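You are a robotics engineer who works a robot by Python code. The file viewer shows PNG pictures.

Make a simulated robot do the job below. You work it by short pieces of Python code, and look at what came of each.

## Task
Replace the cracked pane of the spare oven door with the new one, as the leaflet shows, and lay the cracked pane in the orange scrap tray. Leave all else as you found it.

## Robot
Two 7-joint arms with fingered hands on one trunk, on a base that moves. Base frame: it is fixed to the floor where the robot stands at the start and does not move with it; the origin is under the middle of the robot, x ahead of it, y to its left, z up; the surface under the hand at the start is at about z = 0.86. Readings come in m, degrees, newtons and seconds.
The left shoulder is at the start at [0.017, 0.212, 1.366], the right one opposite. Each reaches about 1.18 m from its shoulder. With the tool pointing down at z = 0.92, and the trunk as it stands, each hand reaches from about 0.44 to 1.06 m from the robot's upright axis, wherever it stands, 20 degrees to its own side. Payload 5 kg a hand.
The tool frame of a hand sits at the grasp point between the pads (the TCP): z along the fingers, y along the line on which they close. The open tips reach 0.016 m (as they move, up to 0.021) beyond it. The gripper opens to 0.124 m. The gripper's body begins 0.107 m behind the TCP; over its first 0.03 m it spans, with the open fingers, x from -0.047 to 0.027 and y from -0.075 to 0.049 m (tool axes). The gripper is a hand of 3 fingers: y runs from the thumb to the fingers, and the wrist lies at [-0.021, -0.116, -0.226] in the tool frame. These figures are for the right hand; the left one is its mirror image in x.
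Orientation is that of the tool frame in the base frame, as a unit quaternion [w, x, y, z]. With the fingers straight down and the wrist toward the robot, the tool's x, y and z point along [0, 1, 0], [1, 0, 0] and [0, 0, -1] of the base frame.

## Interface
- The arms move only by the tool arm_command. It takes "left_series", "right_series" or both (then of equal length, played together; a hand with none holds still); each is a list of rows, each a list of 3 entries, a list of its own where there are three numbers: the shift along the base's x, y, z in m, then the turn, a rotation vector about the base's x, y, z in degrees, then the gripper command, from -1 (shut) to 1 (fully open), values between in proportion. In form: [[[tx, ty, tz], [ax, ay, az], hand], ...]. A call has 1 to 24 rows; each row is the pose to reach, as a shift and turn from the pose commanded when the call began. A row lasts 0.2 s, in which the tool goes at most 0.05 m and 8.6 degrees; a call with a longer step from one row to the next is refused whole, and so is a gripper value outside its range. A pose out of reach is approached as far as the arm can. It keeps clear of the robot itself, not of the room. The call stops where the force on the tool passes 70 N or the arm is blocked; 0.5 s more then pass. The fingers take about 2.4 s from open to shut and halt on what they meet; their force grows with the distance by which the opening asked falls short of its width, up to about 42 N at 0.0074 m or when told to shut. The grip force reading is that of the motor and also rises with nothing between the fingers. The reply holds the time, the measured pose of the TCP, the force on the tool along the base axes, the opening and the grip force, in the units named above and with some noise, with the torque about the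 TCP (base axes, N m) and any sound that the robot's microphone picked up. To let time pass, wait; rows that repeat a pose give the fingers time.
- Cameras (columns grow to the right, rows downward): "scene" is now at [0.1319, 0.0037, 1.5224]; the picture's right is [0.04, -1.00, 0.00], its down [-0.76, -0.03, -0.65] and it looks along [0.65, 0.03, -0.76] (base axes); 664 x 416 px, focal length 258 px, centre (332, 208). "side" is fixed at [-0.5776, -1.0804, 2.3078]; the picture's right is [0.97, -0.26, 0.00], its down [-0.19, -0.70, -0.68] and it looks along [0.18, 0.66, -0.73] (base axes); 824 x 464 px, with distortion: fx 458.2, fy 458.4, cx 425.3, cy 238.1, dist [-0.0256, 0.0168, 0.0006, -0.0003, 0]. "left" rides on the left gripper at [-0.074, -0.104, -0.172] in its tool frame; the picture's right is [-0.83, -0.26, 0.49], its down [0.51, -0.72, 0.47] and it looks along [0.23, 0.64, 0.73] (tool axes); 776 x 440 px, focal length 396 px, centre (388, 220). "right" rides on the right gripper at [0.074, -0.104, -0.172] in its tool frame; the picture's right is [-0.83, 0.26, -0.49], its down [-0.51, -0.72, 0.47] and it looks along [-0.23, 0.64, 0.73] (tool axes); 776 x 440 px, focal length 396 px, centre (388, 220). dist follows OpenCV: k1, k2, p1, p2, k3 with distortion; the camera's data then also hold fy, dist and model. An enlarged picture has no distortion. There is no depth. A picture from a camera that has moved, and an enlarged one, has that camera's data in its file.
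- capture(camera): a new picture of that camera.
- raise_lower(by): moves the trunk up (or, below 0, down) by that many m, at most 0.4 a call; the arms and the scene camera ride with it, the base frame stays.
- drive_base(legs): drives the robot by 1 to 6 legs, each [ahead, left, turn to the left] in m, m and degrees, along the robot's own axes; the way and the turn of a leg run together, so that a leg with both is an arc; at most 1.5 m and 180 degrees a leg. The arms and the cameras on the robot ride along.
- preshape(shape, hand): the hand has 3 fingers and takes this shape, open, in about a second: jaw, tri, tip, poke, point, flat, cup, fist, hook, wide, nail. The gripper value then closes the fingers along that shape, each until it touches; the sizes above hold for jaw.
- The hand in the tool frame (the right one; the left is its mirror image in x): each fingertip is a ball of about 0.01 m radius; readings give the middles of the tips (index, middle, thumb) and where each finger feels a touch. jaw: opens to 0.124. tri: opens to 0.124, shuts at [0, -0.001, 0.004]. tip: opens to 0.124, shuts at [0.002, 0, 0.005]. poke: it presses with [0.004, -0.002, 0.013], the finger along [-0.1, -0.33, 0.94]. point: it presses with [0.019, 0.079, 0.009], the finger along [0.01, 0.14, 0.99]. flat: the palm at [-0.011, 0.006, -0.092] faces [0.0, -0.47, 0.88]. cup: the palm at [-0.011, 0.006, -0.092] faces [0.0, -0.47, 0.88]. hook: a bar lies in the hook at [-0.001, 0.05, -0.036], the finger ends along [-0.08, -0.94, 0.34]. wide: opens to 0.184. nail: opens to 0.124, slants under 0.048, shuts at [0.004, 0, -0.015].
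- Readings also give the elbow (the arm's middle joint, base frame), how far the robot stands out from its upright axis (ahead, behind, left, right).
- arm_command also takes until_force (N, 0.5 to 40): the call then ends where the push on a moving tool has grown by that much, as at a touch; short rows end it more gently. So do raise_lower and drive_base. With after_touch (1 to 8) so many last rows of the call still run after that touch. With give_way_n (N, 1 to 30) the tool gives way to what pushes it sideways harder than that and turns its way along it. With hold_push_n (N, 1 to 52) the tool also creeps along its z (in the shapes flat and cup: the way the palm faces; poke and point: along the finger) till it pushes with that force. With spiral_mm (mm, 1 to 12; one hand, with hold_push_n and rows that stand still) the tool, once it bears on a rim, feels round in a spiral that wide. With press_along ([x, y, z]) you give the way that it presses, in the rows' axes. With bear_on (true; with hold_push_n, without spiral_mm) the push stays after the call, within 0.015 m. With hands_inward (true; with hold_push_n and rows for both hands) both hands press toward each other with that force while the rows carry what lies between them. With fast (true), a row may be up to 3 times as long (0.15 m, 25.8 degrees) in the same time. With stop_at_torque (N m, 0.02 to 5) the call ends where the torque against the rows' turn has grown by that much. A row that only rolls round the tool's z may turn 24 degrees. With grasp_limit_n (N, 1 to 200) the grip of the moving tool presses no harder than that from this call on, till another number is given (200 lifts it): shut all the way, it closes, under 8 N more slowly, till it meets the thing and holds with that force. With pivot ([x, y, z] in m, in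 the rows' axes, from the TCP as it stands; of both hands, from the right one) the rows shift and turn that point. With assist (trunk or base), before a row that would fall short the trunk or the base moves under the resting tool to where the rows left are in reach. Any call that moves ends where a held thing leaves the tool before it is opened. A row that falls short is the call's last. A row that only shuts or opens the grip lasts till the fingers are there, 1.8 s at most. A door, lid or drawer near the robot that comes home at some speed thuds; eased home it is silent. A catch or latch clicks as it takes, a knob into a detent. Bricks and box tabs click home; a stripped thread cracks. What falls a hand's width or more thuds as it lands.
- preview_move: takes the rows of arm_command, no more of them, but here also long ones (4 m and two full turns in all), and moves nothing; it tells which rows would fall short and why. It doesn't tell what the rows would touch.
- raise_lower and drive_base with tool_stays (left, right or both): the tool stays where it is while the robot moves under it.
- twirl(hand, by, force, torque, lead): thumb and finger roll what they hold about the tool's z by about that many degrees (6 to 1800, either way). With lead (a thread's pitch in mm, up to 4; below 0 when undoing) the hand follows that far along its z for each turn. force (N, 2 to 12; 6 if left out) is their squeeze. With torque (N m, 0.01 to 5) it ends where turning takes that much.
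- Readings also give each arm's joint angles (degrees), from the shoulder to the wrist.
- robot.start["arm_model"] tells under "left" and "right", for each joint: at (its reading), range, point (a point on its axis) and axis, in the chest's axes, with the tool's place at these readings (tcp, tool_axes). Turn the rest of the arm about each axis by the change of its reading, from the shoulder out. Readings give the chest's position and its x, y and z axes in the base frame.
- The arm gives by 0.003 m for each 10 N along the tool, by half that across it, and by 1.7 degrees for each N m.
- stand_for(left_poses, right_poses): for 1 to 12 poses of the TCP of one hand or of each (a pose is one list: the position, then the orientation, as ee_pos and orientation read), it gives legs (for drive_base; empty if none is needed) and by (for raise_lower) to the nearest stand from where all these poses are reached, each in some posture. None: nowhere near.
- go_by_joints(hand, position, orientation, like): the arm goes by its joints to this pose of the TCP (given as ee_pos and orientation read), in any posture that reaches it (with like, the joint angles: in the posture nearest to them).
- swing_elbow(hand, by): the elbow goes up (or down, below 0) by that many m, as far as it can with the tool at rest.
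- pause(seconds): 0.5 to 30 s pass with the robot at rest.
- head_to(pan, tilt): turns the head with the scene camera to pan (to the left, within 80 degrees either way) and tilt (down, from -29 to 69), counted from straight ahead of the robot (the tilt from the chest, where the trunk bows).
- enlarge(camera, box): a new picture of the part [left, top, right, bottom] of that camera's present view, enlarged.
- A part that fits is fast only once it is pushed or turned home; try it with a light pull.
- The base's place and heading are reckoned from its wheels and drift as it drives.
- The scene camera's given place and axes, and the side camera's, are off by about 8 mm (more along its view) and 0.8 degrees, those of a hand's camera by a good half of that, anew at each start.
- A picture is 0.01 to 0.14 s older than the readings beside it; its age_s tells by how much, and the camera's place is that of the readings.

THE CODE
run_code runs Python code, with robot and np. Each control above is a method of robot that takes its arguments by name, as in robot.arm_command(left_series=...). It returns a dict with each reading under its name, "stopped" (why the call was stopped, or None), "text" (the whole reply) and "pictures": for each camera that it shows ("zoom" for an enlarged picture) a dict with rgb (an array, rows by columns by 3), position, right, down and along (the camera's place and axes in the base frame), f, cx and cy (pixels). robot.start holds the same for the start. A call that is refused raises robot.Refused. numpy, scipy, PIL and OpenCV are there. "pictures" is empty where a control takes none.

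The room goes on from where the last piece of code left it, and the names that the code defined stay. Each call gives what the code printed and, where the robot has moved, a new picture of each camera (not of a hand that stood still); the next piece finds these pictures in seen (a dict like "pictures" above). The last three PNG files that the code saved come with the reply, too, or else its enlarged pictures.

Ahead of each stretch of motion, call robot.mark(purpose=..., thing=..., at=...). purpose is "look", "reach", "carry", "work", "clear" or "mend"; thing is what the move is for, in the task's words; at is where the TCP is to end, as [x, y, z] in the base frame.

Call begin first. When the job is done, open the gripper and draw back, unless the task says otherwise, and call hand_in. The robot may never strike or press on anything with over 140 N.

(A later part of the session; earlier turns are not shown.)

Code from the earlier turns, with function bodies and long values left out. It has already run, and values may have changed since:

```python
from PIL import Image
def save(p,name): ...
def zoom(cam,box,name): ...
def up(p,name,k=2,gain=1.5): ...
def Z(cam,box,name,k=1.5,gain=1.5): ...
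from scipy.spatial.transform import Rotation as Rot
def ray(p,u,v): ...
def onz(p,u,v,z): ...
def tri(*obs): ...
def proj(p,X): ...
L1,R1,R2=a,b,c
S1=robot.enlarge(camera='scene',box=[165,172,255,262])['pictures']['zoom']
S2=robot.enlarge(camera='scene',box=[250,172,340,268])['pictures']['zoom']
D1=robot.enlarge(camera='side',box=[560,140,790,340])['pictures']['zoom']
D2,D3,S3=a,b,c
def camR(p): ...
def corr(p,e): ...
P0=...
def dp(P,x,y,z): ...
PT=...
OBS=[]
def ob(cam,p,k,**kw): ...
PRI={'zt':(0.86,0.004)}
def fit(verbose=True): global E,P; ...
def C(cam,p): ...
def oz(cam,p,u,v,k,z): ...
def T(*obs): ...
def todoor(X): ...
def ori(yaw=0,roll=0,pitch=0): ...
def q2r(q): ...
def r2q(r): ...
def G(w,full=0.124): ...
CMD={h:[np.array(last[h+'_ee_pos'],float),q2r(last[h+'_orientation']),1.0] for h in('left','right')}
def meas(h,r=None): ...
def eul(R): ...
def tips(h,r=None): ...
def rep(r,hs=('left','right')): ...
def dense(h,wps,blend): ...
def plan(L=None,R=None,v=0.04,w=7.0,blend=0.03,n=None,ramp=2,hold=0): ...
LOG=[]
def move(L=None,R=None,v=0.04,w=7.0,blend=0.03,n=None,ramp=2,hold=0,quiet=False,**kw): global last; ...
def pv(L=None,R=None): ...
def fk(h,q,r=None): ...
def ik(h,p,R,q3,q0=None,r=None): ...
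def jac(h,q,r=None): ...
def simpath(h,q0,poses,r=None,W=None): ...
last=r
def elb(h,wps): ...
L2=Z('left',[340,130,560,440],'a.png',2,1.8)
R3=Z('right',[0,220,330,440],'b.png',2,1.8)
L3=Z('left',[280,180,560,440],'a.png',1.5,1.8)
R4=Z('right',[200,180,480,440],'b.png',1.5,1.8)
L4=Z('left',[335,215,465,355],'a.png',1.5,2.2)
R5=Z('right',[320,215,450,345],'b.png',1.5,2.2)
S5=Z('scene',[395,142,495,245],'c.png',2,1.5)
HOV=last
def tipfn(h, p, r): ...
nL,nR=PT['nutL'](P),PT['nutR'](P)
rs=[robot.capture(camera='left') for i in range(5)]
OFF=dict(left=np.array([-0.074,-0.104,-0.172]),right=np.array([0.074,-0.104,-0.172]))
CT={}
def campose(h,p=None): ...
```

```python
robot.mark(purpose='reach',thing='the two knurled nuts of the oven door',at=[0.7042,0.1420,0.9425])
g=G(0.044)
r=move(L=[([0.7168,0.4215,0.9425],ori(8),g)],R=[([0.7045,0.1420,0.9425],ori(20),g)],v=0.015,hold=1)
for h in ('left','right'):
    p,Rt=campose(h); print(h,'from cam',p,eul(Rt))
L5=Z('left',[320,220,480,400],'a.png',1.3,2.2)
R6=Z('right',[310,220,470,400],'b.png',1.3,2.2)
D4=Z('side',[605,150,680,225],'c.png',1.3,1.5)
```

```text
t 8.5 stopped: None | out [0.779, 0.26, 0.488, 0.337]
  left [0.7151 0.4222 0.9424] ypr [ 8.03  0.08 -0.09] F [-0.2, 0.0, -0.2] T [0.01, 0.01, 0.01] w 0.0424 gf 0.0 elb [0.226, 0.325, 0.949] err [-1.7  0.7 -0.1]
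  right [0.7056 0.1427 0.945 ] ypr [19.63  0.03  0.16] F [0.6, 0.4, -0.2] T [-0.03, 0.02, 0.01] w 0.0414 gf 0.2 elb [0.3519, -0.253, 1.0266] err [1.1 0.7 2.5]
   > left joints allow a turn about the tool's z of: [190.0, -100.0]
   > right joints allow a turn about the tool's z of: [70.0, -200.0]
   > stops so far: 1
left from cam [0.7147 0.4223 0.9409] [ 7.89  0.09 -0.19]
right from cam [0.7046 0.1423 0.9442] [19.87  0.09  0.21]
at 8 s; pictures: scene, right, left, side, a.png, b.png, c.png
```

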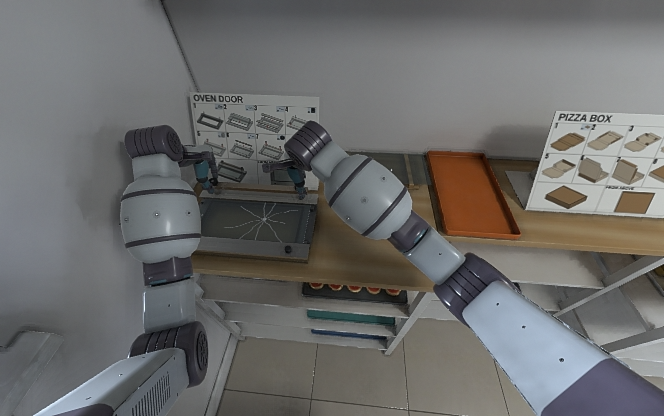

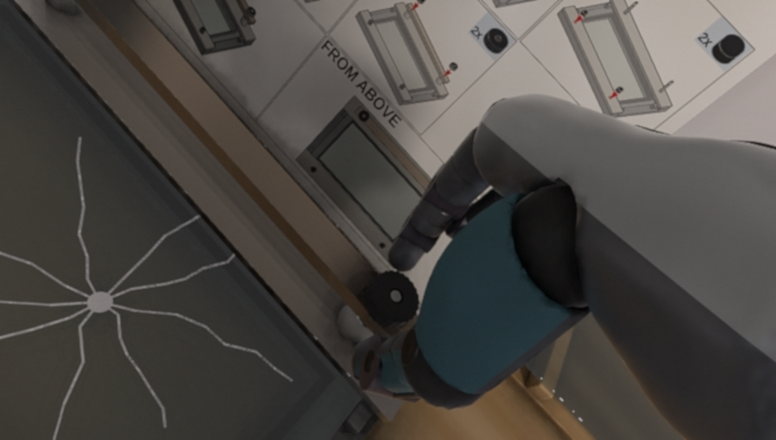

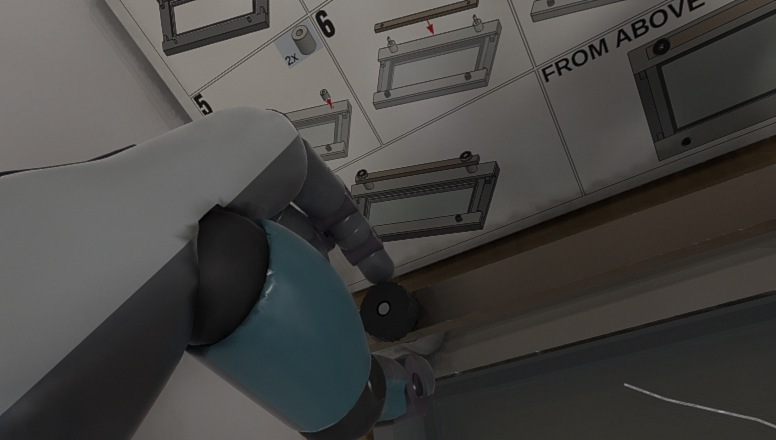

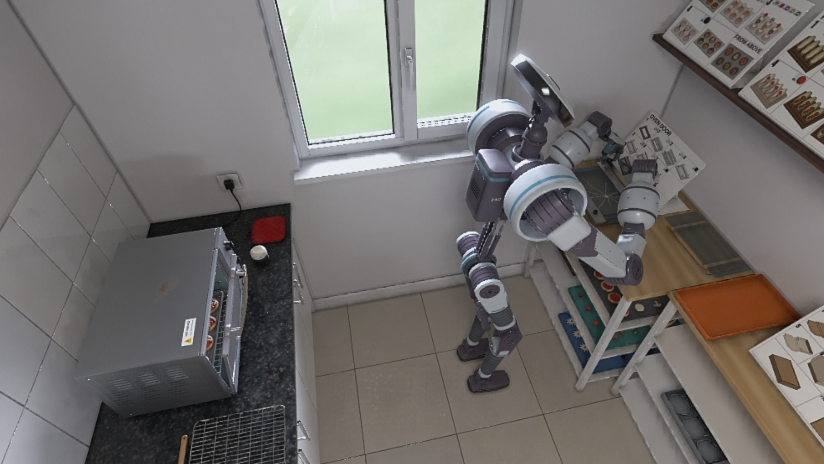

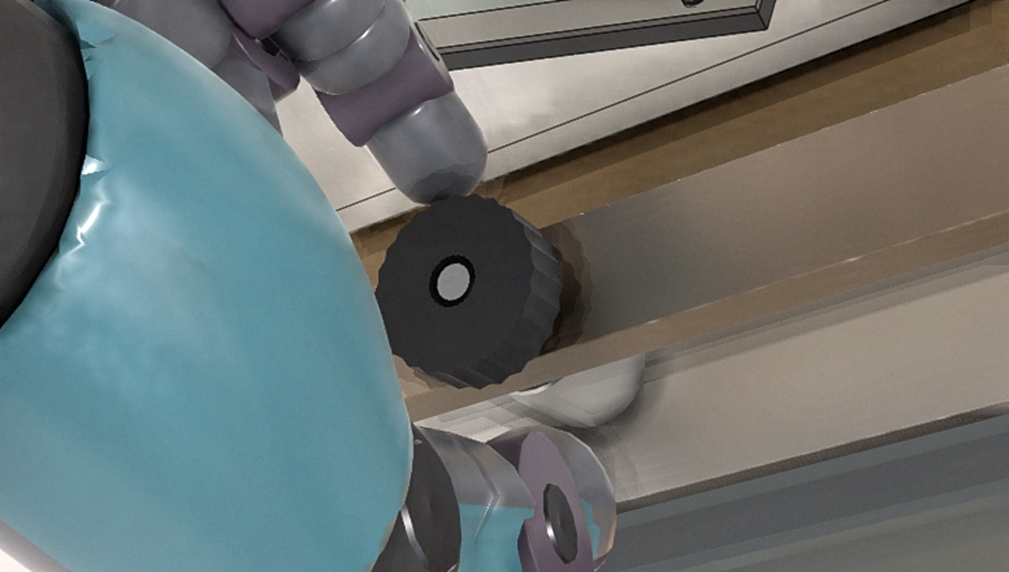

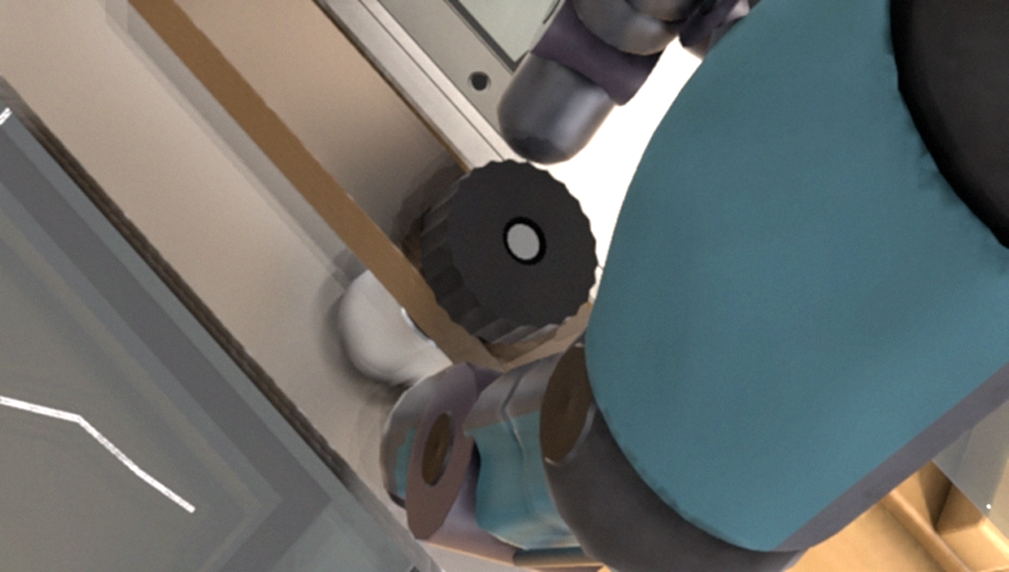

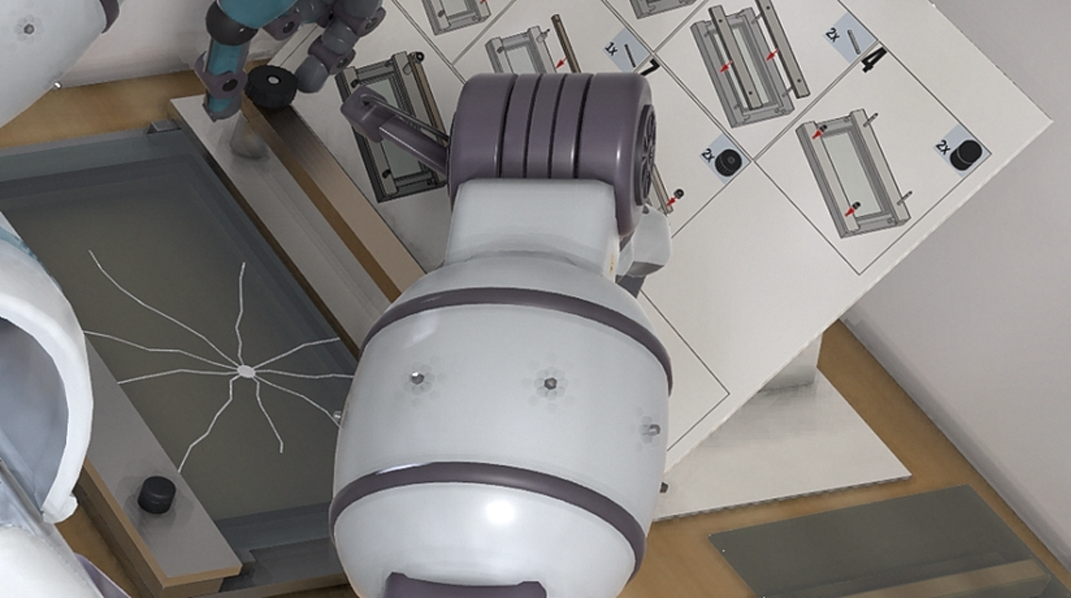

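```python
ob('left',L5,1.3,nutL=(452,281),tipB=None) if False else ob('left',L5,1.3,nutL=(452,281))
ob('right',R6,1.3,nutR=(524,240),tipC=(194,510))
ob('side',D4,1.3,nutL=(273,79),capR=(157,488),crack=(245,371),tipA=(91,251),tipB=(245,263),tipD=(282,452),bFL=None) if False else ob('side',D4,1.3,nutL=(273,79),capR=(157,488),crack=(245,371),tipA=(91,251),tipB=(245,263),tipD=(282,452),bNL=(171,99))
fit()
def intool(h,X,p=None):
    pp,Rt=campose(h,p); return Rt.inv().apply(np.asarray(X)-pp)
print(intool('left',oz('left',L5,452,281,1.3,P['zn'])),intool('right',oz('right',R6,524,240,1.3,P['zn'])))
print(last['left_fingertips'],last['right_fingertips'])
```

```text
cx=0.6093(1.2) cy=0.2862(0.5) yaw=-0.0447(1.3) a=0.1943(0.3) b=0.1194(0.2) w=0.0444(0.2) zs=0.8927(1.7) sy=0.1397(0.3) sx=0.1004(0.3) zn=0.9449(1.7) zc=0.9052(1.8) px=0.1008(0.4) py=0.1394(0.4) zt=0.8641(1.8) hl=0.1643(0.3) hw=0.0105(0.2) zh=0.9304(1.8) th=0.0106(0.4) ts=0.0066(0.6) zb=0.8739(2.0) pa=0.1750(100.0) zp=0.8854(1.8) crx=0.0080(0.4) cry=-0.0414(0.3) rw=0.0358(0.7) xA=-0.0324(0.4) yA=0.0785(0.4) xB=0.0523(0.4) yB=0.0479(0.3) xC=0.0515(0.3) yC=-0.1372(0.3) xD=-0.0050(0.4) yD=-0.1092(0.3) oy=-0.0011(1.2) oz=0.0015(1.6)
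scene [-5.5923  2.1072 11.8456] [-0.1768 -0.4304  0.1762]
left [-3.3616 -5.2535  4.0632] [-0.2182  0.0136  0.4069]
right [-1.3798  3.087  -4.1606] [-0.1745  0.1996  0.2525]
side [-0.3546 -3.5845 11.6696] [-0.2676 -0.5746  0.1293]
rms 0.8413604113507073 [('scene', 'hNR', [-2.0, 0.0]), ('left', 'bFL', [2.4, 2.1]), ('left', 'tipB', [3.0, 1.0]), ('left', 'hNL', [-1.7, 2.6]), ('right', 'bNR', [0.4, 3.6])]
[-0.0003  0.0005 -0.004 ] [ 0.0003 -0.0016 -0.0007]
[[-0.0001, 0.0321, 0.0057], [0.0129, -0.0039, -0.0572], [-0.0004, -0.0317, 0.0027]] [[0.0008, 0.0322, 0.005], [-0.0129, -0.0054, -0.0576], [0.0011, -0.0331, 0.0046]]
at 8 s; pictures: none, as the robot has not moved
```

```python
GRASP={'nutL':[CMD['left'][0].copy(),CMD['left'][1]],'nutR':[CMD['right'][0].copy(),CMD['right'][1]]}
robot.mark(purpose='work',thing='right knurled nut',at=[0.7045,0.142,0.945])
r=robot.twirl(hand='right',by=-360,lead=-1.25,force=8); last=r; rep(r,['right'])
print(campose('right')[0])
R7=Z('right',[310,220,470,400],'b.png',1.3,2.2)
```

```text
t 53.3 stopped: None | out [0.879, 0.26, 0.488, 0.293]
  right [0.7073 0.1428 0.9497] ypr [-160.46   -0.03   -0.16] F [1.1, 0.9, 0.3] T [0.02, -0.01, -0.02] w 0.0525 gf 0.0 elb [0.4524, -0.0443, 1.2539] err [2.8 0.8 7.2]
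   > left_mean force: [-0.19, -0.08, -0.03]
   > right_mean force: [-0.01, 0.11, -0.44]
   > stops so far: 1
   > fingers rolled: -360.0
   > strokes: 4
[0.7088 0.1444 0.9484]
at 53 s; pictures: scene, right, side, b.png
```

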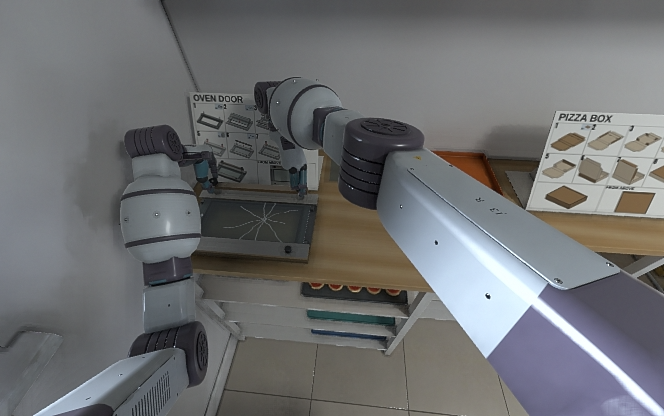

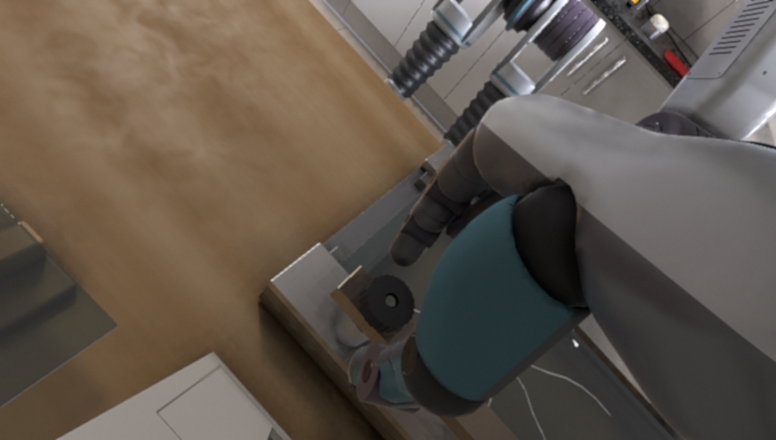

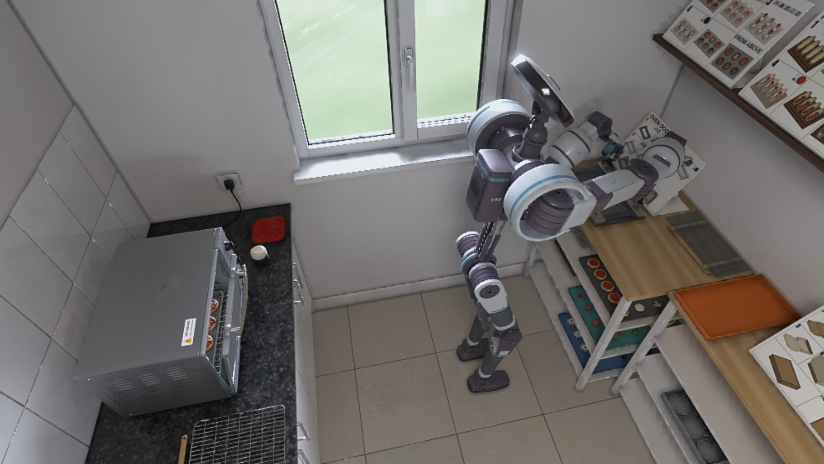

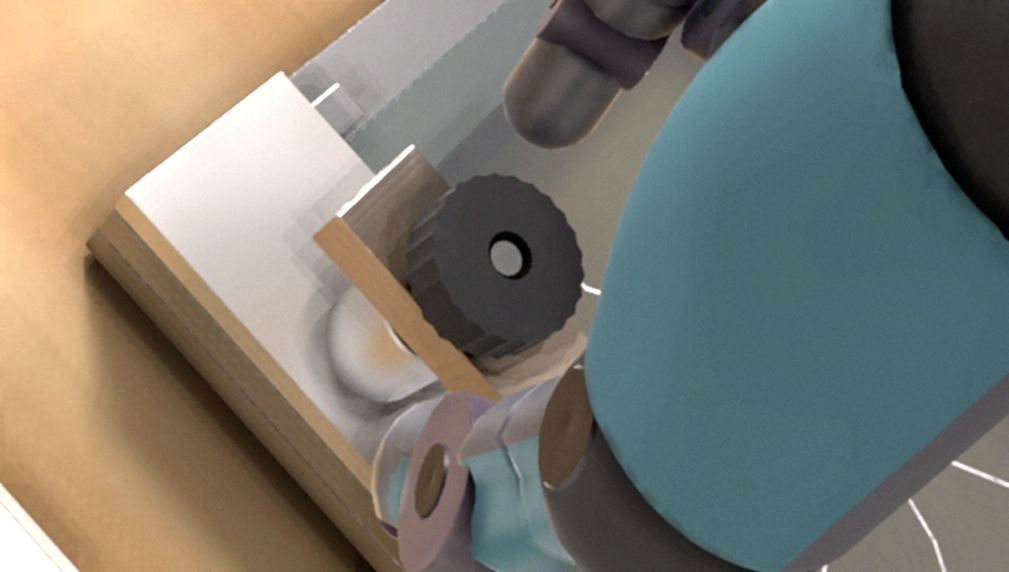

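```python
print(r['text'])
R8=Z('right',[365,275,415,325],'a.png',1.3,3)
L6=Z('left',[150,0,330,90],'b.png',1.5,2)
S6=Z('scene',[280,160,330,210],'c.png',1.5,2)
```

```text
clock: 53.3
left_ee_pos: [0.7154, 0.4221, 0.9426]
left_orientation: [0.0, 0.656, 0.755, 0.001]
left_force: [-0.2, 0.3, -0.7]
left_mean force: [-0.19, -0.08, -0.03]
left_wrist_torque: [0.02, -0.03, -0.06]
left_grip_width: 0.0423
left_gripper_force: 0.0
left_shape: tip
left_fingertips: [[-0.0001, 0.0321, 0.0057], [0.0129, -0.0039, -0.0572], [-0.0004, -0.0317, 0.0027]]
left_joint angles: [32.8, 12.6, 14.7, 99.4, 10.9, -87.3, -5.5]
left_elbow: [0.226, 0.325, 0.949]
right_ee_pos: [0.7073, 0.1428, 0.9497]
right_orientation: [0.001, 0.817, -0.577, -0.001]
right_force: [1.1, 0.9, 0.3]
right_mean force: [-0.01, 0.11, -0.44]
right_wrist_torque: [0.02, -0.01, -0.02]
right_grip_width: 0.0525
right_gripper_force: 0.0
right_shape: tip
right_fingertips: [[0.0007, 0.0344, 0.0056], [-0.0117, -0.0042, -0.0575], [0.0, -0.0372, 0.0024]]
right_joint angles: [85.8, -16.0, -85.2, 22.7, 89.5, -115.5, -158.5]
right_elbow: [0.4524, -0.0443, 1.2539]
trunk travel left (down, up): [-0.548, 0.015]
robot x, y, heading: [-0.001, 0.0033, 0.2]
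stands out: [0.879, 0.26, 0.488, 0.293]
chest position: [-0.0025, -0.0006, 1.3694]
chest axes: [[0.9835, 0.0, -0.1807], [0.0, 1.0, 0.0], [0.1807, 0.0, 0.9835]]
head pan, tilt: [2.5, 49.5]
stops so far: 1
fingers rolled: -360.0
strokes: 4
at 53 s; pictures: a.png, b.png, c.png
```

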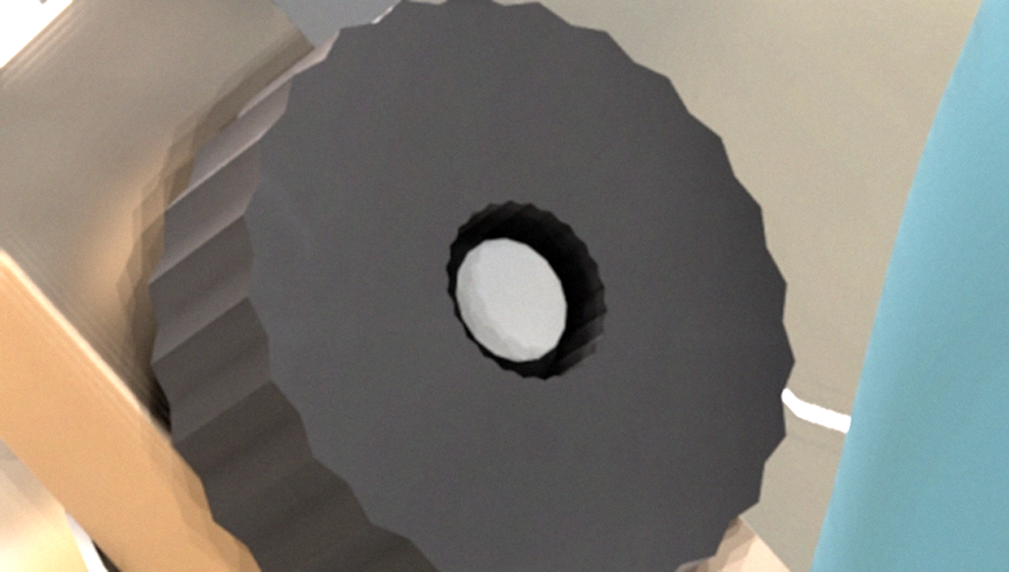

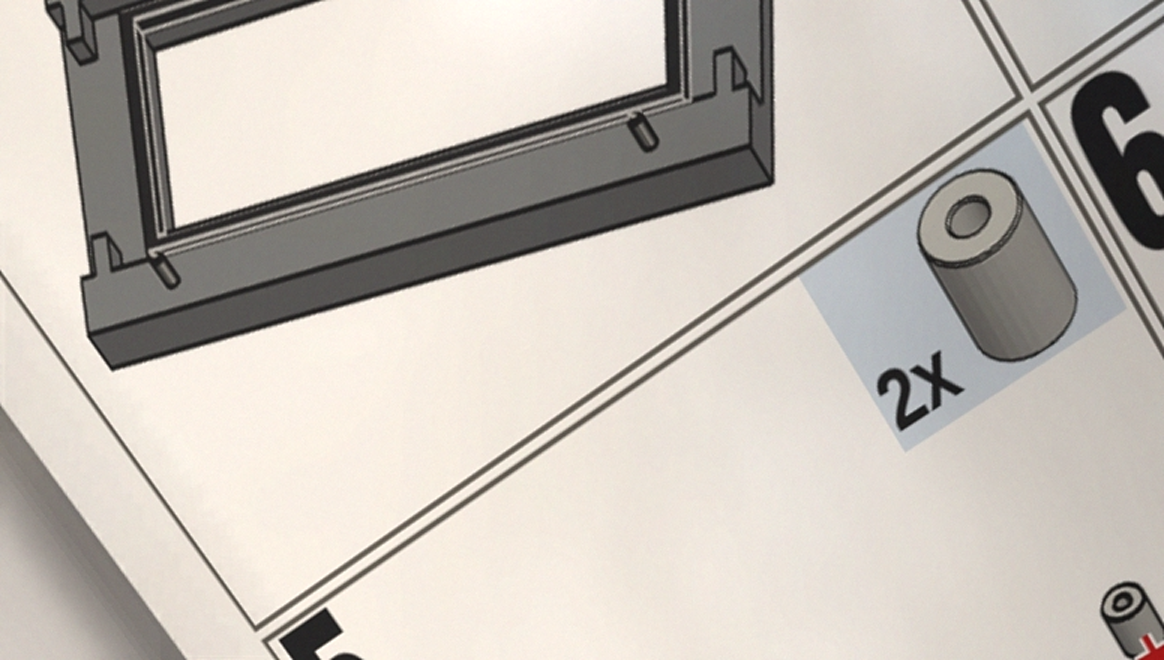

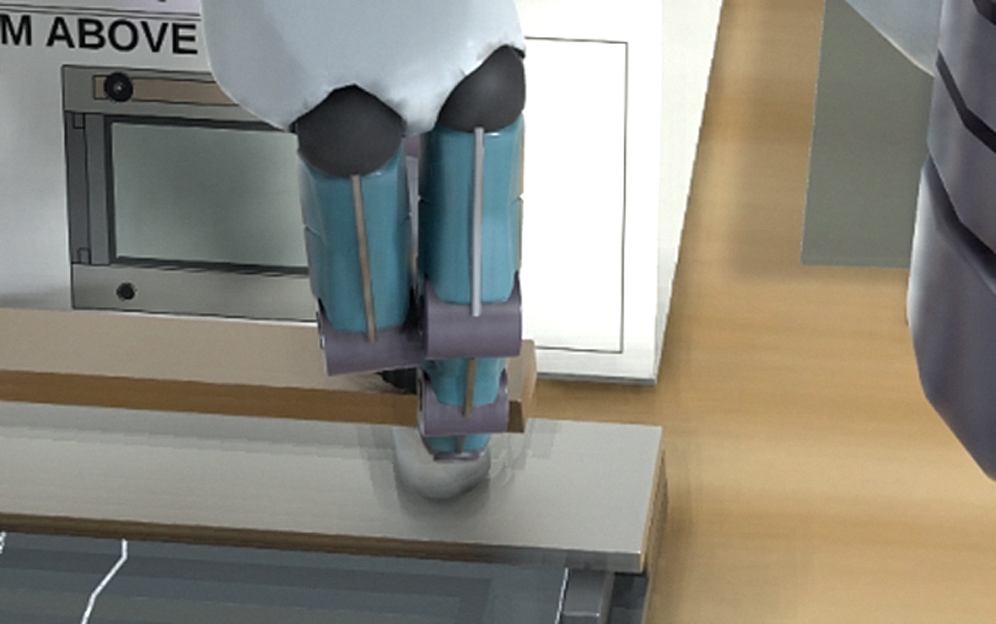

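```python
PT['stR']=lambda P:dp(P,P['sx'],-P['sy'],P['zn']-0.0004)
PT['hFRlow']=lambda P:dp(P,P['sx']+P['hw'],-P['hl'],P['zh']-P['th'])
PT['bFRlow']=lambda P:dp(P,P['b'],-P['a'],P['zs']-P['ts'])
ob('right',R7,1.3,bNR=(283,71),bFR=(125,192),hNR=(413,146),hFR=(336,217),hFRlow=(312,238),bFRlow=(116,208),tFR=(87,246))
ob('right',R8,1.3,stR=(511,300))
fit(); nL,nR=PT['nutL'](P),PT['nutR'](P); print(nL,nR)
print(intool('right',nR),intool('left',nL))
pR,RR=campose('right'); CMD['right']=[pR,RR,G(0.0525,0.119)]
elb('right',[(pR,ori(a)) for a in (170,140,110,80,50,20,-10)])
elb('left',[(CMD['left'][0],ori(a)) for a in (-5,30,60,90,120,150)])
```

```text
cx=0.6132(0.3) cy=0.2877(0.3) yaw=-0.0441(1.2) a=0.1944(0.3) b=0.1195(0.2) w=0.0445(0.2) zs=0.8910(1.6) sy=0.1398(0.3) sx=0.1007(0.2) zn=0.9431(1.6) zc=0.9036(1.7) px=0.1008(0.4) py=0.1394(0.3) zt=0.8623(1.7) hl=0.1644(0.3) hw=0.0106(0.2) zh=0.9287(1.6) th=0.0106(0.4) ts=0.0068(0.6) zb=0.8722(1.9) pa=0.1750(100.0) zp=0.8837(1.6) crx=0.0080(0.4) cry=-0.0414(0.3) rw=0.0358(0.7) xA=-0.0324(0.4) yA=0.0786(0.4) xB=0.0523(0.4) yB=0.0479(0.3) xC=0.0515(0.3) yC=-0.1371(0.3) xD=-0.0052(0.3) yD=-0.1090(0.3) oy=0.0018(0.9) oz=0.0012(1.5)
scene [-6.5301  0.0038 15.3562] [-0.1791 -0.4441  0.1565]
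left [-4.0401 -7.7147  7.8247] [-0.3664 -0.0863  0.4297]
right [ 0.2227  0.5217 -1.1935] [-0.1579 -0.0132  0.4587]
side [ 1.6272 -4.3627 12.4831] [-0.2843 -0.556   0.1143]
rms 0.850534627038025 [('left', 'bFL', [2.5, 1.8]), ('left', 'tipB', [3.0, 1.0]), ('left', 'tipB', [-2.0, -0.9]), ('left', 'hNL', [-1.6, 2.5]), ('right', 'bNR', [1.1, 3.5])]
[0.7199 0.4229 0.9431] [0.7076 0.1436 0.9431]
[0.0004 0.0013 0.0053] [-0.0001  0.005  -0.0019]
   right [  85.  -14.  -81.   24.   93. -112. -144.] elbow [ 0.459 -0.065  1.25 ] wrist [0.823 0.175 1.174]
   right [  83.   -9.  -77.   31.   96. -108. -128.] elbow [ 0.467 -0.105  1.237] wrist [0.826 0.145 1.174]
   right [  81.   -3.  -73.   39.   98. -101. -112.] elbow [ 0.47  -0.149  1.22 ] wrist [0.823 0.115 1.174]
   right [ 79.   2. -71.  48.  99. -93. -96.] elbow [ 0.468 -0.192  1.202] wrist [0.811 0.086 1.174]
   right [ 77.   6. -70.  57.  97. -84. -81.] elbow [ 0.461 -0.232  1.186] wrist [0.793 0.062 1.174]
   right [ 75.  11. -69.  65.  94. -75. -65.] elbow [ 0.453 -0.268  1.173] wrist [0.768 0.043 1.174]
   right [ 74.  14. -70.  72.  88. -67. -48.] elbow [ 0.444 -0.298  1.164] wrist [0.74  0.031 1.174]
   right [ 73.  17. -71.  79.  79. -60. -28.] elbow [ 0.437 -0.322  1.16 ] wrist [0.71  0.027 1.174]
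   right [ 72.  19. -72.  84.  66. -57.  -6.] elbow [ 0.431 -0.336  1.157] wrist [0.679 0.03  1.174]
   right [ 71.  19. -73.  89.  53. -59.  16.] elbow [ 0.426 -0.339  1.149] wrist [0.651 0.042 1.174]
   right [ 70.  18. -72.  91.  41. -66.  35.] elbow [ 0.422 -0.331  1.137] wrist [0.626 0.061 1.174]
   right [ 68.  16. -71.  93.  31. -74.  51.] elbow [ 0.42  -0.314  1.125] wrist [0.607 0.085 1.174]
   right [ 67.  13. -71.  92.  24. -84.  64.] elbow [ 0.419 -0.289  1.115] wrist [0.595 0.113 1.174]
   right [ 66.  10. -70.  90.  19. -93.  76.] elbow [ 0.419 -0.259  1.107] wrist [0.591 0.144 1.174]
   left [ 33.  14.  15.  98.  16. -87. -11.] elbow [0.227 0.337 0.953] wrist [0.6   0.44  1.168]
   left [ 33.  16.  15.  97.  21. -88. -16.] elbow [0.227 0.349 0.957] wrist [0.603 0.453 1.168]
   left [ 33.  12.  15. 100.   7. -87.  -2.] elbow [0.228 0.317 0.948] wrist [0.599 0.417 1.168]
   left [ 34.   8.  14. 101.  -7. -89.  12.] elbow [0.236 0.283 0.945] wrist [0.606 0.382 1.168]
   left [ 35.   4.  13.  99. -20. -91.  24.] elbow [0.248 0.255 0.948] wrist [0.62  0.355 1.168]
   left [ 37.   1.  13.  97. -31. -95.  36.] elbow [0.265 0.231 0.956] wrist [0.64  0.332 1.168]
   left [ 40.  -1.  14.  93. -40. -99.  48.] elbow [0.285 0.211 0.968] wrist [0.666 0.315 1.168]
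   left [  44.   -3.   15.   88.  -48. -104.   59.] elbow [0.308 0.195 0.984] wrist [0.695 0.306 1.168]
   left [  47.   -4.   17.   82.  -55. -109.   71.] elbow [0.332 0.185 1.005] wrist [0.726 0.304 1.168]
   left [  52.   -5.   20.   76.  -59. -114.   84.] elbow [0.357 0.179 1.028] wrist [0.756 0.311 1.168]
   left [  56.   -6.   25.   69.  -62. -119.   97.] elbow [0.381 0.179 1.055] wrist [0.784 0.325 1.168]
   left [  60.   -6.   30.   62.  -63. -123.  111.] elbow [0.403 0.183 1.083] wrist [0.806 0.345 1.168]
at 53 s; pictures: none, as the robot has not moved
```

```python
def sync(h):
    p,Rt=campose(h); CMD[h][0]=p; CMD[h][1]=Rt
sync('left')
robot.mark(purpose='work',thing='the two knurled nuts',at=[0.7078,0.1437,0.9455])
gO=G(0.044); pr=[0.7078,0.1437,0.9455]; pl=[0.718,0.4225,0.945]
out,ends=plan(R=[(pr,ori(100),gO),(pr,ori(0),gO)],w=8.4,ramp=0); print(len(out['right_series']))
r=move(R=[(pr,ori(100),gO),(pr,ori(0),gO)],w=8.4,ramp=0)
print(r['right_joint angles']); print(campose('right')[0],eul(campose('right')[1]))
```

```text
24
t 58.6 stopped: None | out [0.78, 0.26, 0.489, 0.373]
  right [0.7067 0.1428 0.9458] ypr [-0.    0.16  0.16] F [0.6, 0.1, 0.1] T [0.03, 0.02, -0.02] w 0.0444 gf 0.1 elb [0.4557, -0.2993, 1.1904] err [-1.1 -0.9  0.3]
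   > right joints allow a turn about the tool's z of: [110.0, -210.0]
   > stops so far: 1
[78.2, 14.9, -85.4, 91.9, 32.5, -81.1, 79.3]
[0.7065 0.1418 0.9446] [0.05 0.19 0.18]
at 59 s; pictures: scene, right, side
```

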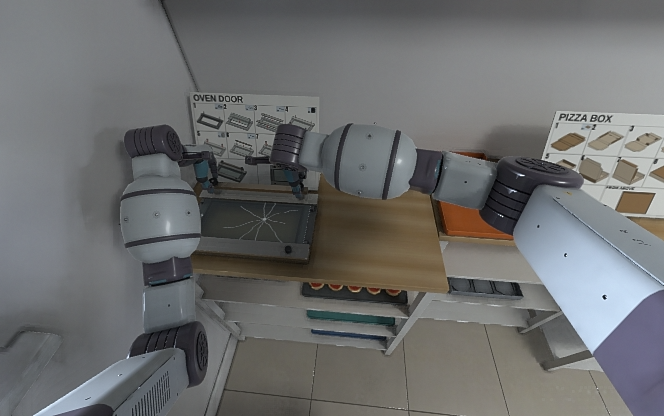

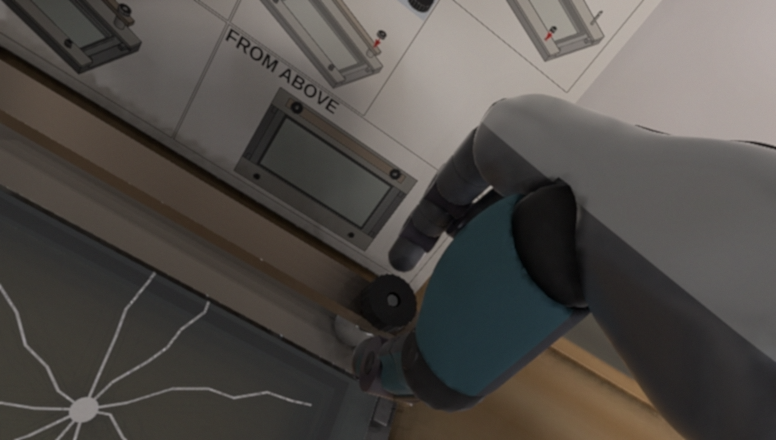

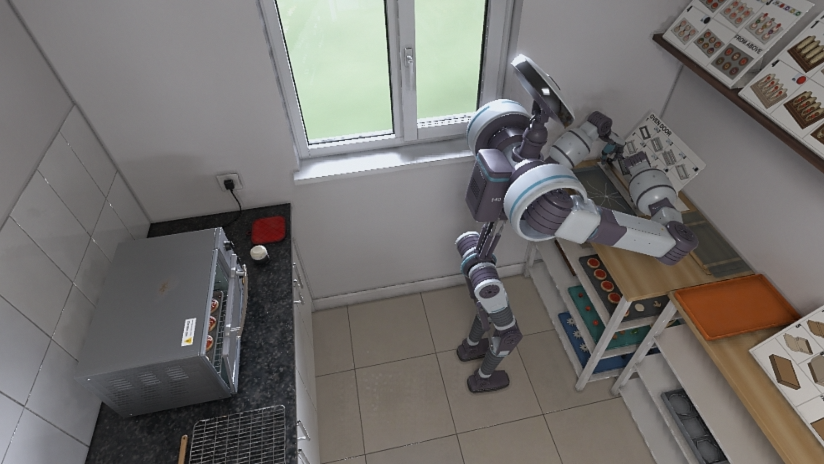

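```python
sync('right')
pr=np.array([0.7076,0.1436,0.9455]); pl=np.array([0.718,0.4225,0.945])
r=move(L=[(pl,ori(-8),G(0.04))],R=[(pr,ori(-8),G(0.04))],w=8,ramp=0,quiet=True)
def grip(L=None,R=None,hold=2,**kw):
    global last
    out={}
    for h,g in (('left',L),('right',R)):
        if g is not None: out[h+'_series']=[[[0,0,0],[0,0,0],g]]*(1+hold); CMD[h][2]=g
    r=robot.arm_command(**out,**kw); last=r; LOG.append(r); return r
def info(r,hs=('left','right')):
    if r['stopped']: print('STOPPED',r['stopped'])
    for h in hs:
        p,Rt=campose(h); ft=np.array(r[h+'_fingertips'])
        print(' ',h,p,eul(Rt),'F',r.get(h+'_mean force',r[h+'_force']),'T',r[h+'_wrist_torque'],'w',r[h+'_grip_width'],'gf',r[h+'_gripper_force'],'idx',ft[0],'th',ft[2],'elb',np.round(r[h+'_elbow'],2))
    known=('clock','left_','right_','trunk travel','robot x','stands out','chest ','head pan','stops so far','left joints allow','right joints allow')
    for l in r['text'].split('\n'):
        if not l.startswith(known) or 'touch' in l: print('   >',l)
r=grip(G(0.02),G(0.02),grasp_limit_n=12); info(r); print(r['stands out'])
```

```text
left [0.7192 0.4226 0.9462] [-7.88 -0.12 -0.3 ] F [1.04, -0.41, -0.05] T [-0.02, -0.02, 0.02] w 0.0235 gf 12.5 idx [-0.0023  0.0211  0.0044] th [ 0.0002 -0.0234  0.0031] elb [0.23 0.36 0.96]
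  right [0.7085 0.1452 0.9459] [-7.93 -0.21 -0.24] F [-0.86, 0.78, -0.11] T [0.03, 0.02, 0.04] w 0.026 gf 12.0 idx [0.0016 0.021  0.0041] th [ 0.0007 -0.0233  0.0034] elb [ 0.46 -0.28  1.18]
   > left_touch: [[-0.0008, 0.0141, 0.0048], -, [0.001, -0.0151, 0.0031]]
   > right_touch: [[-0.0003, 0.0143, 0.0028], -, [-0.0007, -0.015, 0.0031]]
[0.775, 0.26, 0.523, 0.354]
at 61 s; pictures: scene, right, left, side
```

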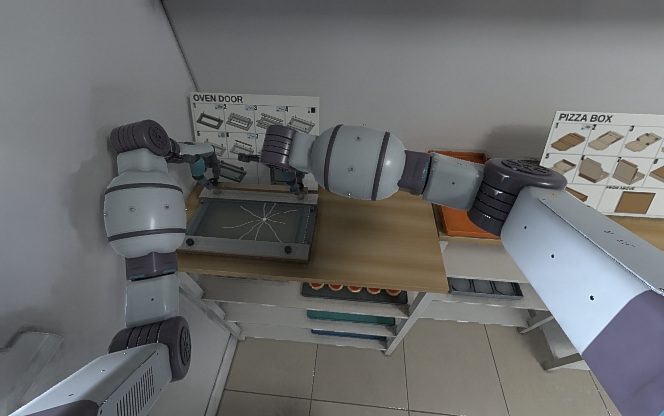

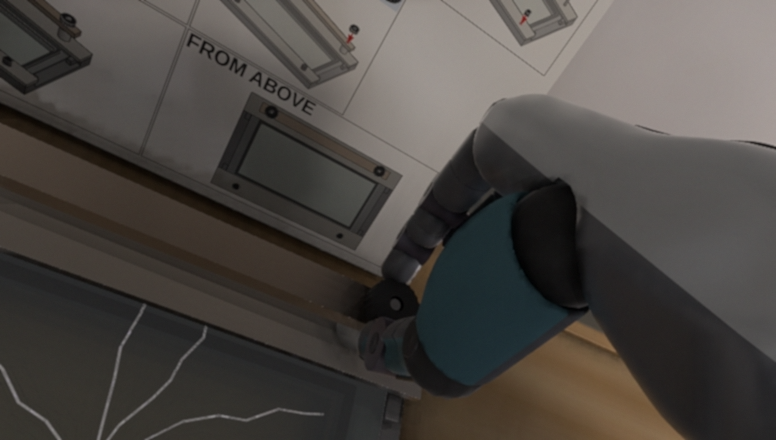

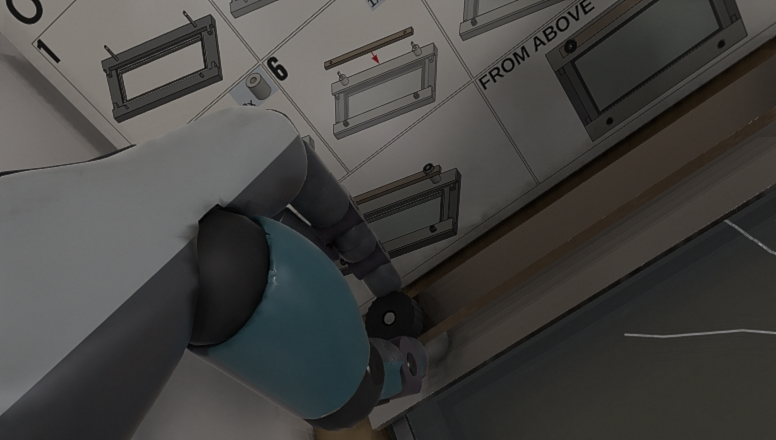

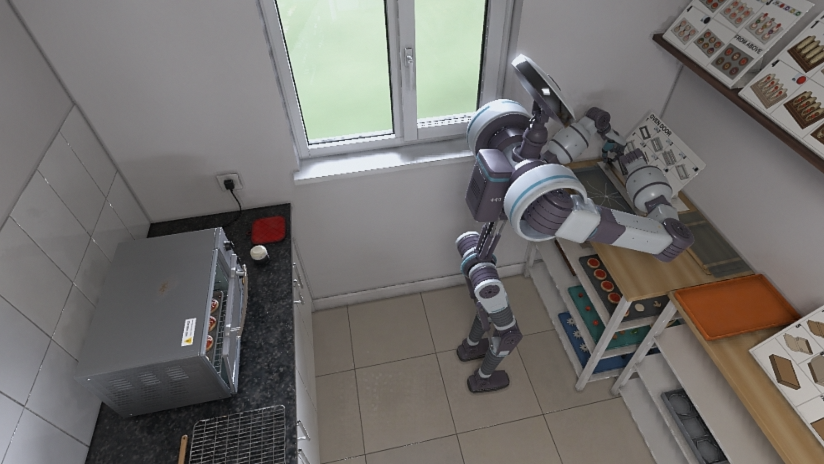

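```python
robot.mark(purpose='work',thing='the two knurled nuts',at=pr.tolist())
up4=np.array([0,0,0.0004])
r=move(L=[(pl+up4,ori(102))],R=[(pr+up4,ori(102))],w=8.4,ramp=1,hold=2,quiet=True,stop_at_torque=0.8); info(r); print(r['clock'],r['left_joint angles'],r['right_joint angles'])
print(meas('left')[0],meas('right')[0])
La=Z('left',[360,285,420,345],'a.png',1,3)
Ra=Z('right',[365,275,425,335],'b.png',1,3)
```

```text
left [0.7194 0.4221 0.9472] [102.29  -0.08  -0.21] F [1.4, 4.08, 0.01] T [0.05, -0.03, -0.01] w 0.0231 gf 11.8 idx [-0.0023  0.0211  0.0044] th [-0.0014 -0.0226  0.0029] elb [0.32 0.25 0.99]
  right [0.7069 0.1435 0.9467] [102.25  -0.18  -0.14] F [-5.68, -3.81, -0.48] T [0.04, 0.03, -0.03] w 0.0264 gf 11.4 idx [0.0026 0.0194 0.0049] th [ 0.0019 -0.024   0.003 ] elb [ 0.47 -0.3   1.22]
   > left_touch: [[-0.003, 0.0149, 0.0058], -, [-0.0018, -0.0142, 0.0033]]
   > right_touch: [[0.0012, 0.0126, 0.0036], -, [0.0004, -0.0167, 0.0019]]
65.3 [45.3, 4.5, 5.9, 83.1, -41.2, -115.0, 75.9] [81.9, 14.9, -83.4, 69.2, 103.1, -62.1, -57.2]
[0.7184 0.4231 0.9478] [0.706  0.1449 0.9469]
at 65 s; pictures: scene, right, left, side, a.png, b.png
```

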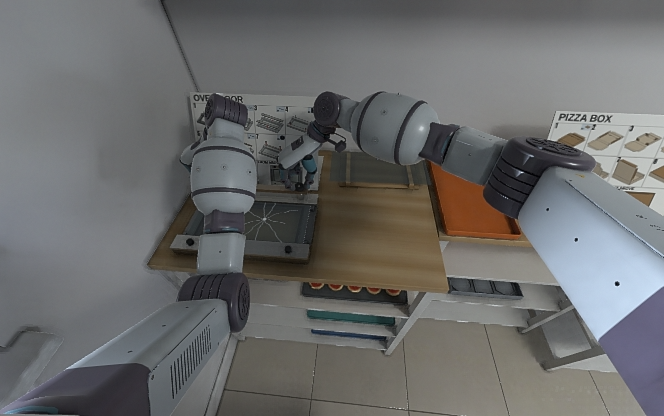

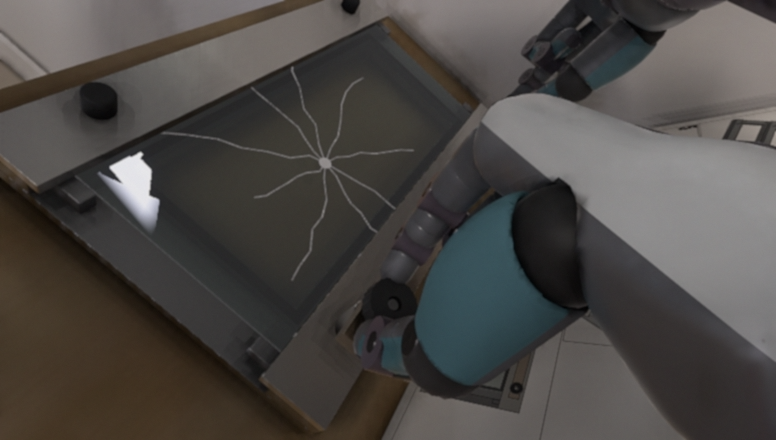

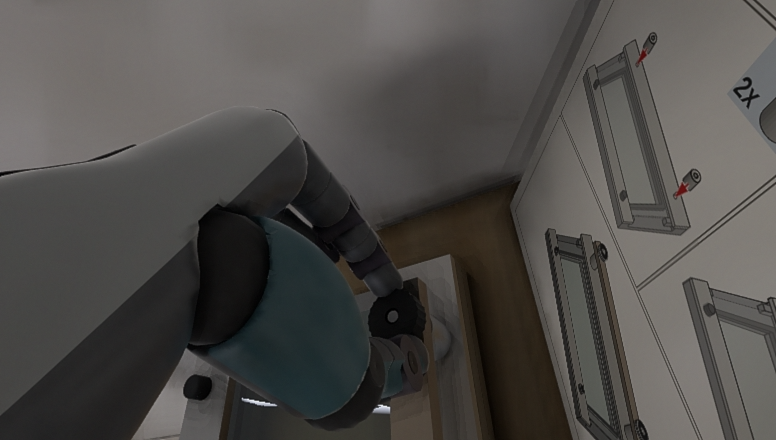

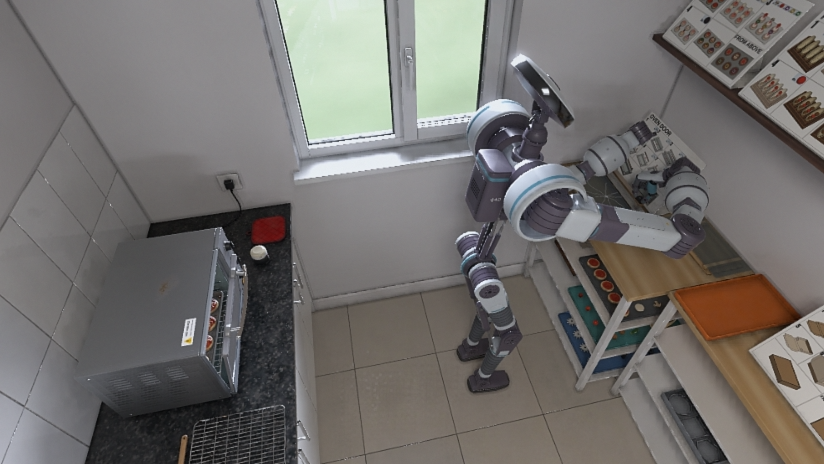

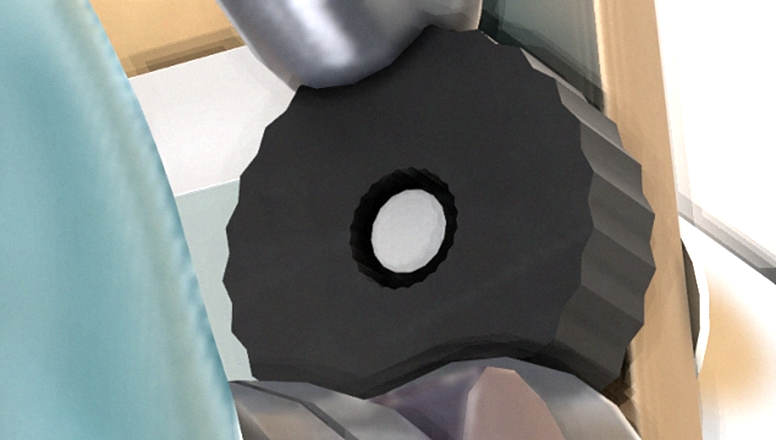

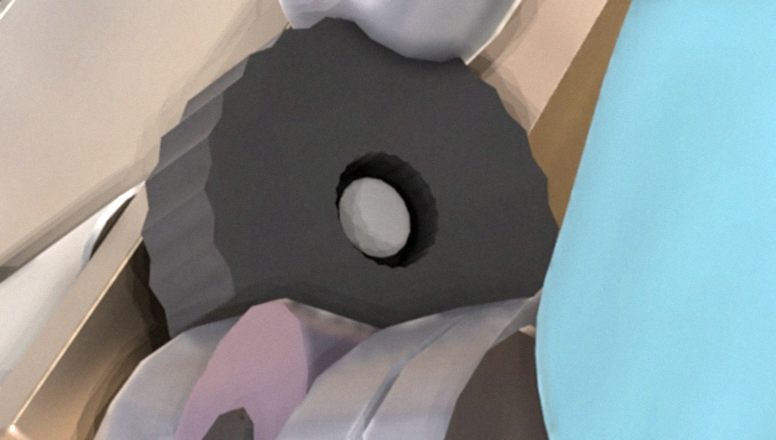

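```python
Y0,Y1=-5,100
NS={'left':dict(c0=np.array([0.7182,0.4224]),c1=np.array([0.7183,0.4232]),z=0.9454,deg=110),
    'right':dict(c0=np.array([0.7075,0.1437]),c1=np.array([0.7066,0.1429]),z=0.9459,deg=470)}
PITCH=0.00125
def rows_abs(h,poses):
    p0,r0,_=CMD[h]
    return [[(np.array(p)-p0).tolist(),np.degrees((R*r0.inv()).as_rotvec()).tolist(),float(g)] for p,R,g in poses]
def run_abs(D,**kw):
    global last
    r=robot.arm_command(**{h+'_series':rows_abs(h,ps) for h,ps in D.items()},**kw); last=r; LOG.append(r)
    for h,ps in D.items():
        if r['stopped']: CMD[h]=[meas(h)[0],meas(h)[1],ps[-1][2]]
        else: CMD[h]=[np.array(ps[-1][0],float),ps[-1][1],ps[-1][2]]
    return r
def undo_cycle(hs,pull=0.0012,**kw):
    D={}
    for h in hs:
        s=NS[h]; p0,r0,_=CMD[h]; y=eul(r0)[0]; gO,gC=G(0.04),G(0.02)
        a=np.r_[s['c0'],s['z']]; dz=PITCH*(Y1-Y0)/360; b=np.r_[s['c1'],s['z']+dz+pull]
        ps=[(p0,r0,gO)]
        for t in (0.16,0.375,0.59,0.805,0.95,1.0): ps.append((p0+(a-p0)*t,ori(y+(Y0-y)*t),gO))
        ps.append((a,ori(Y0),gC))
        for t in (0.08,0.23,0.40,0.58,0.76,0.91,1.0): ps.append((a+(b-a)*t,ori(Y0+(Y1-Y0)*t),gC))
        ps+=[ps[-1]]*2; D[h]=ps
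    r=run_abs(D,**kw)
    for h in hs:
        s=NS[h]; s['z']+=PITCH*(Y1-Y0)/360; s['deg']+=Y1-Y0
        F=np.array(r[h+'_mean force']); s['F']=F; s['c1']=s['c1']+np.clip(F[:2]*0.0001,-0.0005,0.0005)
        print(h[0],s['deg'],'F',F,'Tz',r[h+'_wrist_torque'][2],'w',r[h+'_grip_width'],'c1',s['c1'],'z %.4f'%s['z'],'elb',np.round(r[h+'_elbow'],2),end=' | ')
    print(r['clock'],r['stopped'],[l for l in r['text'].split('\n') if 'leant' in l or 'sound' in l or 'heard' in l or 'short' in l])
    return r
r=undo_cycle(['left','right']); info(r)
```

```text
l 215 F [ 0.48  3.17 -2.08] Tz -0.07 w 0.0244 c1 [0.7183 0.4235] z 0.9458 elb [0.32 0.25 0.99] | r 575 F [-4.51 -2.16 -0.67] Tz -0.06 w 0.0249 c1 [0.7061 0.1427] z 0.9463 elb [ 0.46 -0.3   1.19] | 71.0 None []
  left [0.7199 0.423  0.9474] [99.88 -0.36 -0.06] F [0.48, 3.17, -2.08] T [0.06, -0.03, -0.07] w 0.0244 gf 11.6 idx [-0.0023  0.0211  0.0044] th [-0.0003 -0.0223  0.0036] elb [0.32 0.25 0.99]
  right [0.7053 0.144  0.9471] [99.92  0.11 -0.25] F [-4.51, -2.16, -0.67] T [0.03, 0.0, -0.06] w 0.0249 gf 12.1 idx [0.0022 0.0192 0.0048] th [ 0.0013 -0.0233  0.0036] elb [ 0.46 -0.3   1.19]
   > left_touch: [[-0.0019, 0.0152, 0.0046], -, [-0.0001, -0.0141, 0.003]]
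   > right_touch: [[0.0008, 0.0133, 0.0053], -, [0.0005, -0.0143, 0.0038]]
at 71 s; pictures: scene, side
```

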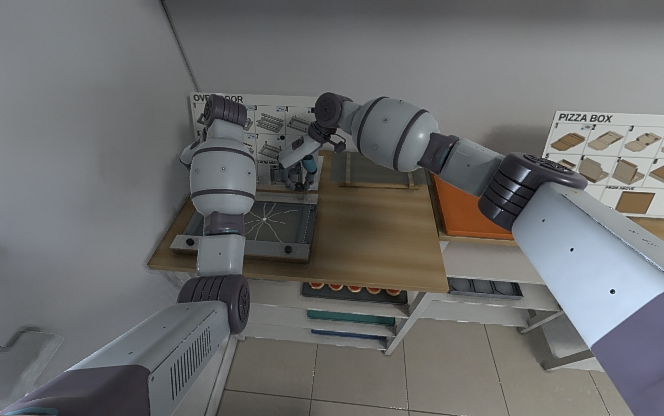

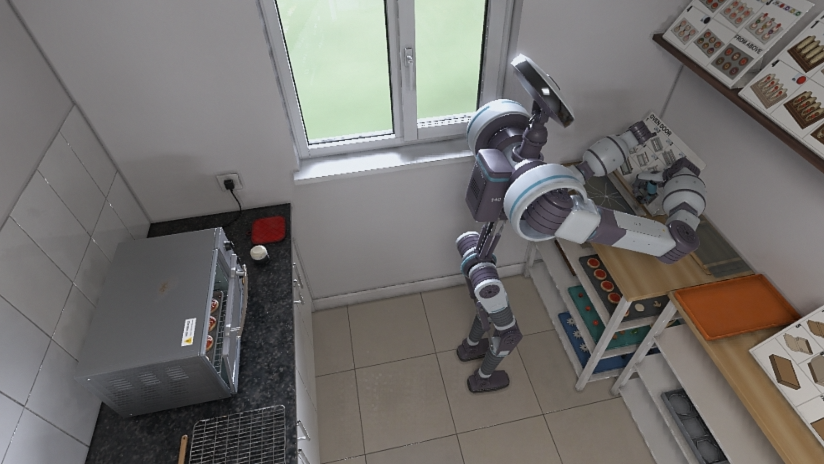

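```python
for i in range(4):
    r=undo_cycle(['left','right'],pull=0.002)
    if r['stopped'] or any(NS[h]['F'][2]>-1.0 for h in NS): break
La=Z('left',[360,285,420,345],'a.png',1,3)
Ra=Z('right',[365,275,425,335],'b.png',1,3)
```

```text
l 320 F [ 1.29  2.71 -2.56] Tz -0.01 w 0.025 c1 [0.7185 0.4238] z 0.9461 elb [0.32 0.25 0.99] | r 680 F [-2.07 -1.21 -1.82] Tz -0.04 w 0.0231 c1 [0.7059 0.1426] z 0.9466 elb [ 0.45 -0.3   1.18] | 78.0 None []
l 425 F [-0.03  1.62 -0.12] Tz -0.05 w 0.0255 c1 [0.7185 0.424 ] z 0.9465 elb [0.32 0.25 0.99] | r 785 F [-2.19 -0.44 -0.36] Tz -0.04 w 0.0255 c1 [0.7057 0.1425] z 0.9470 elb [ 0.45 -0.3   1.2 ] | 83.8 None []
at 84 s; pictures: scene, side, a.png, b.png
```

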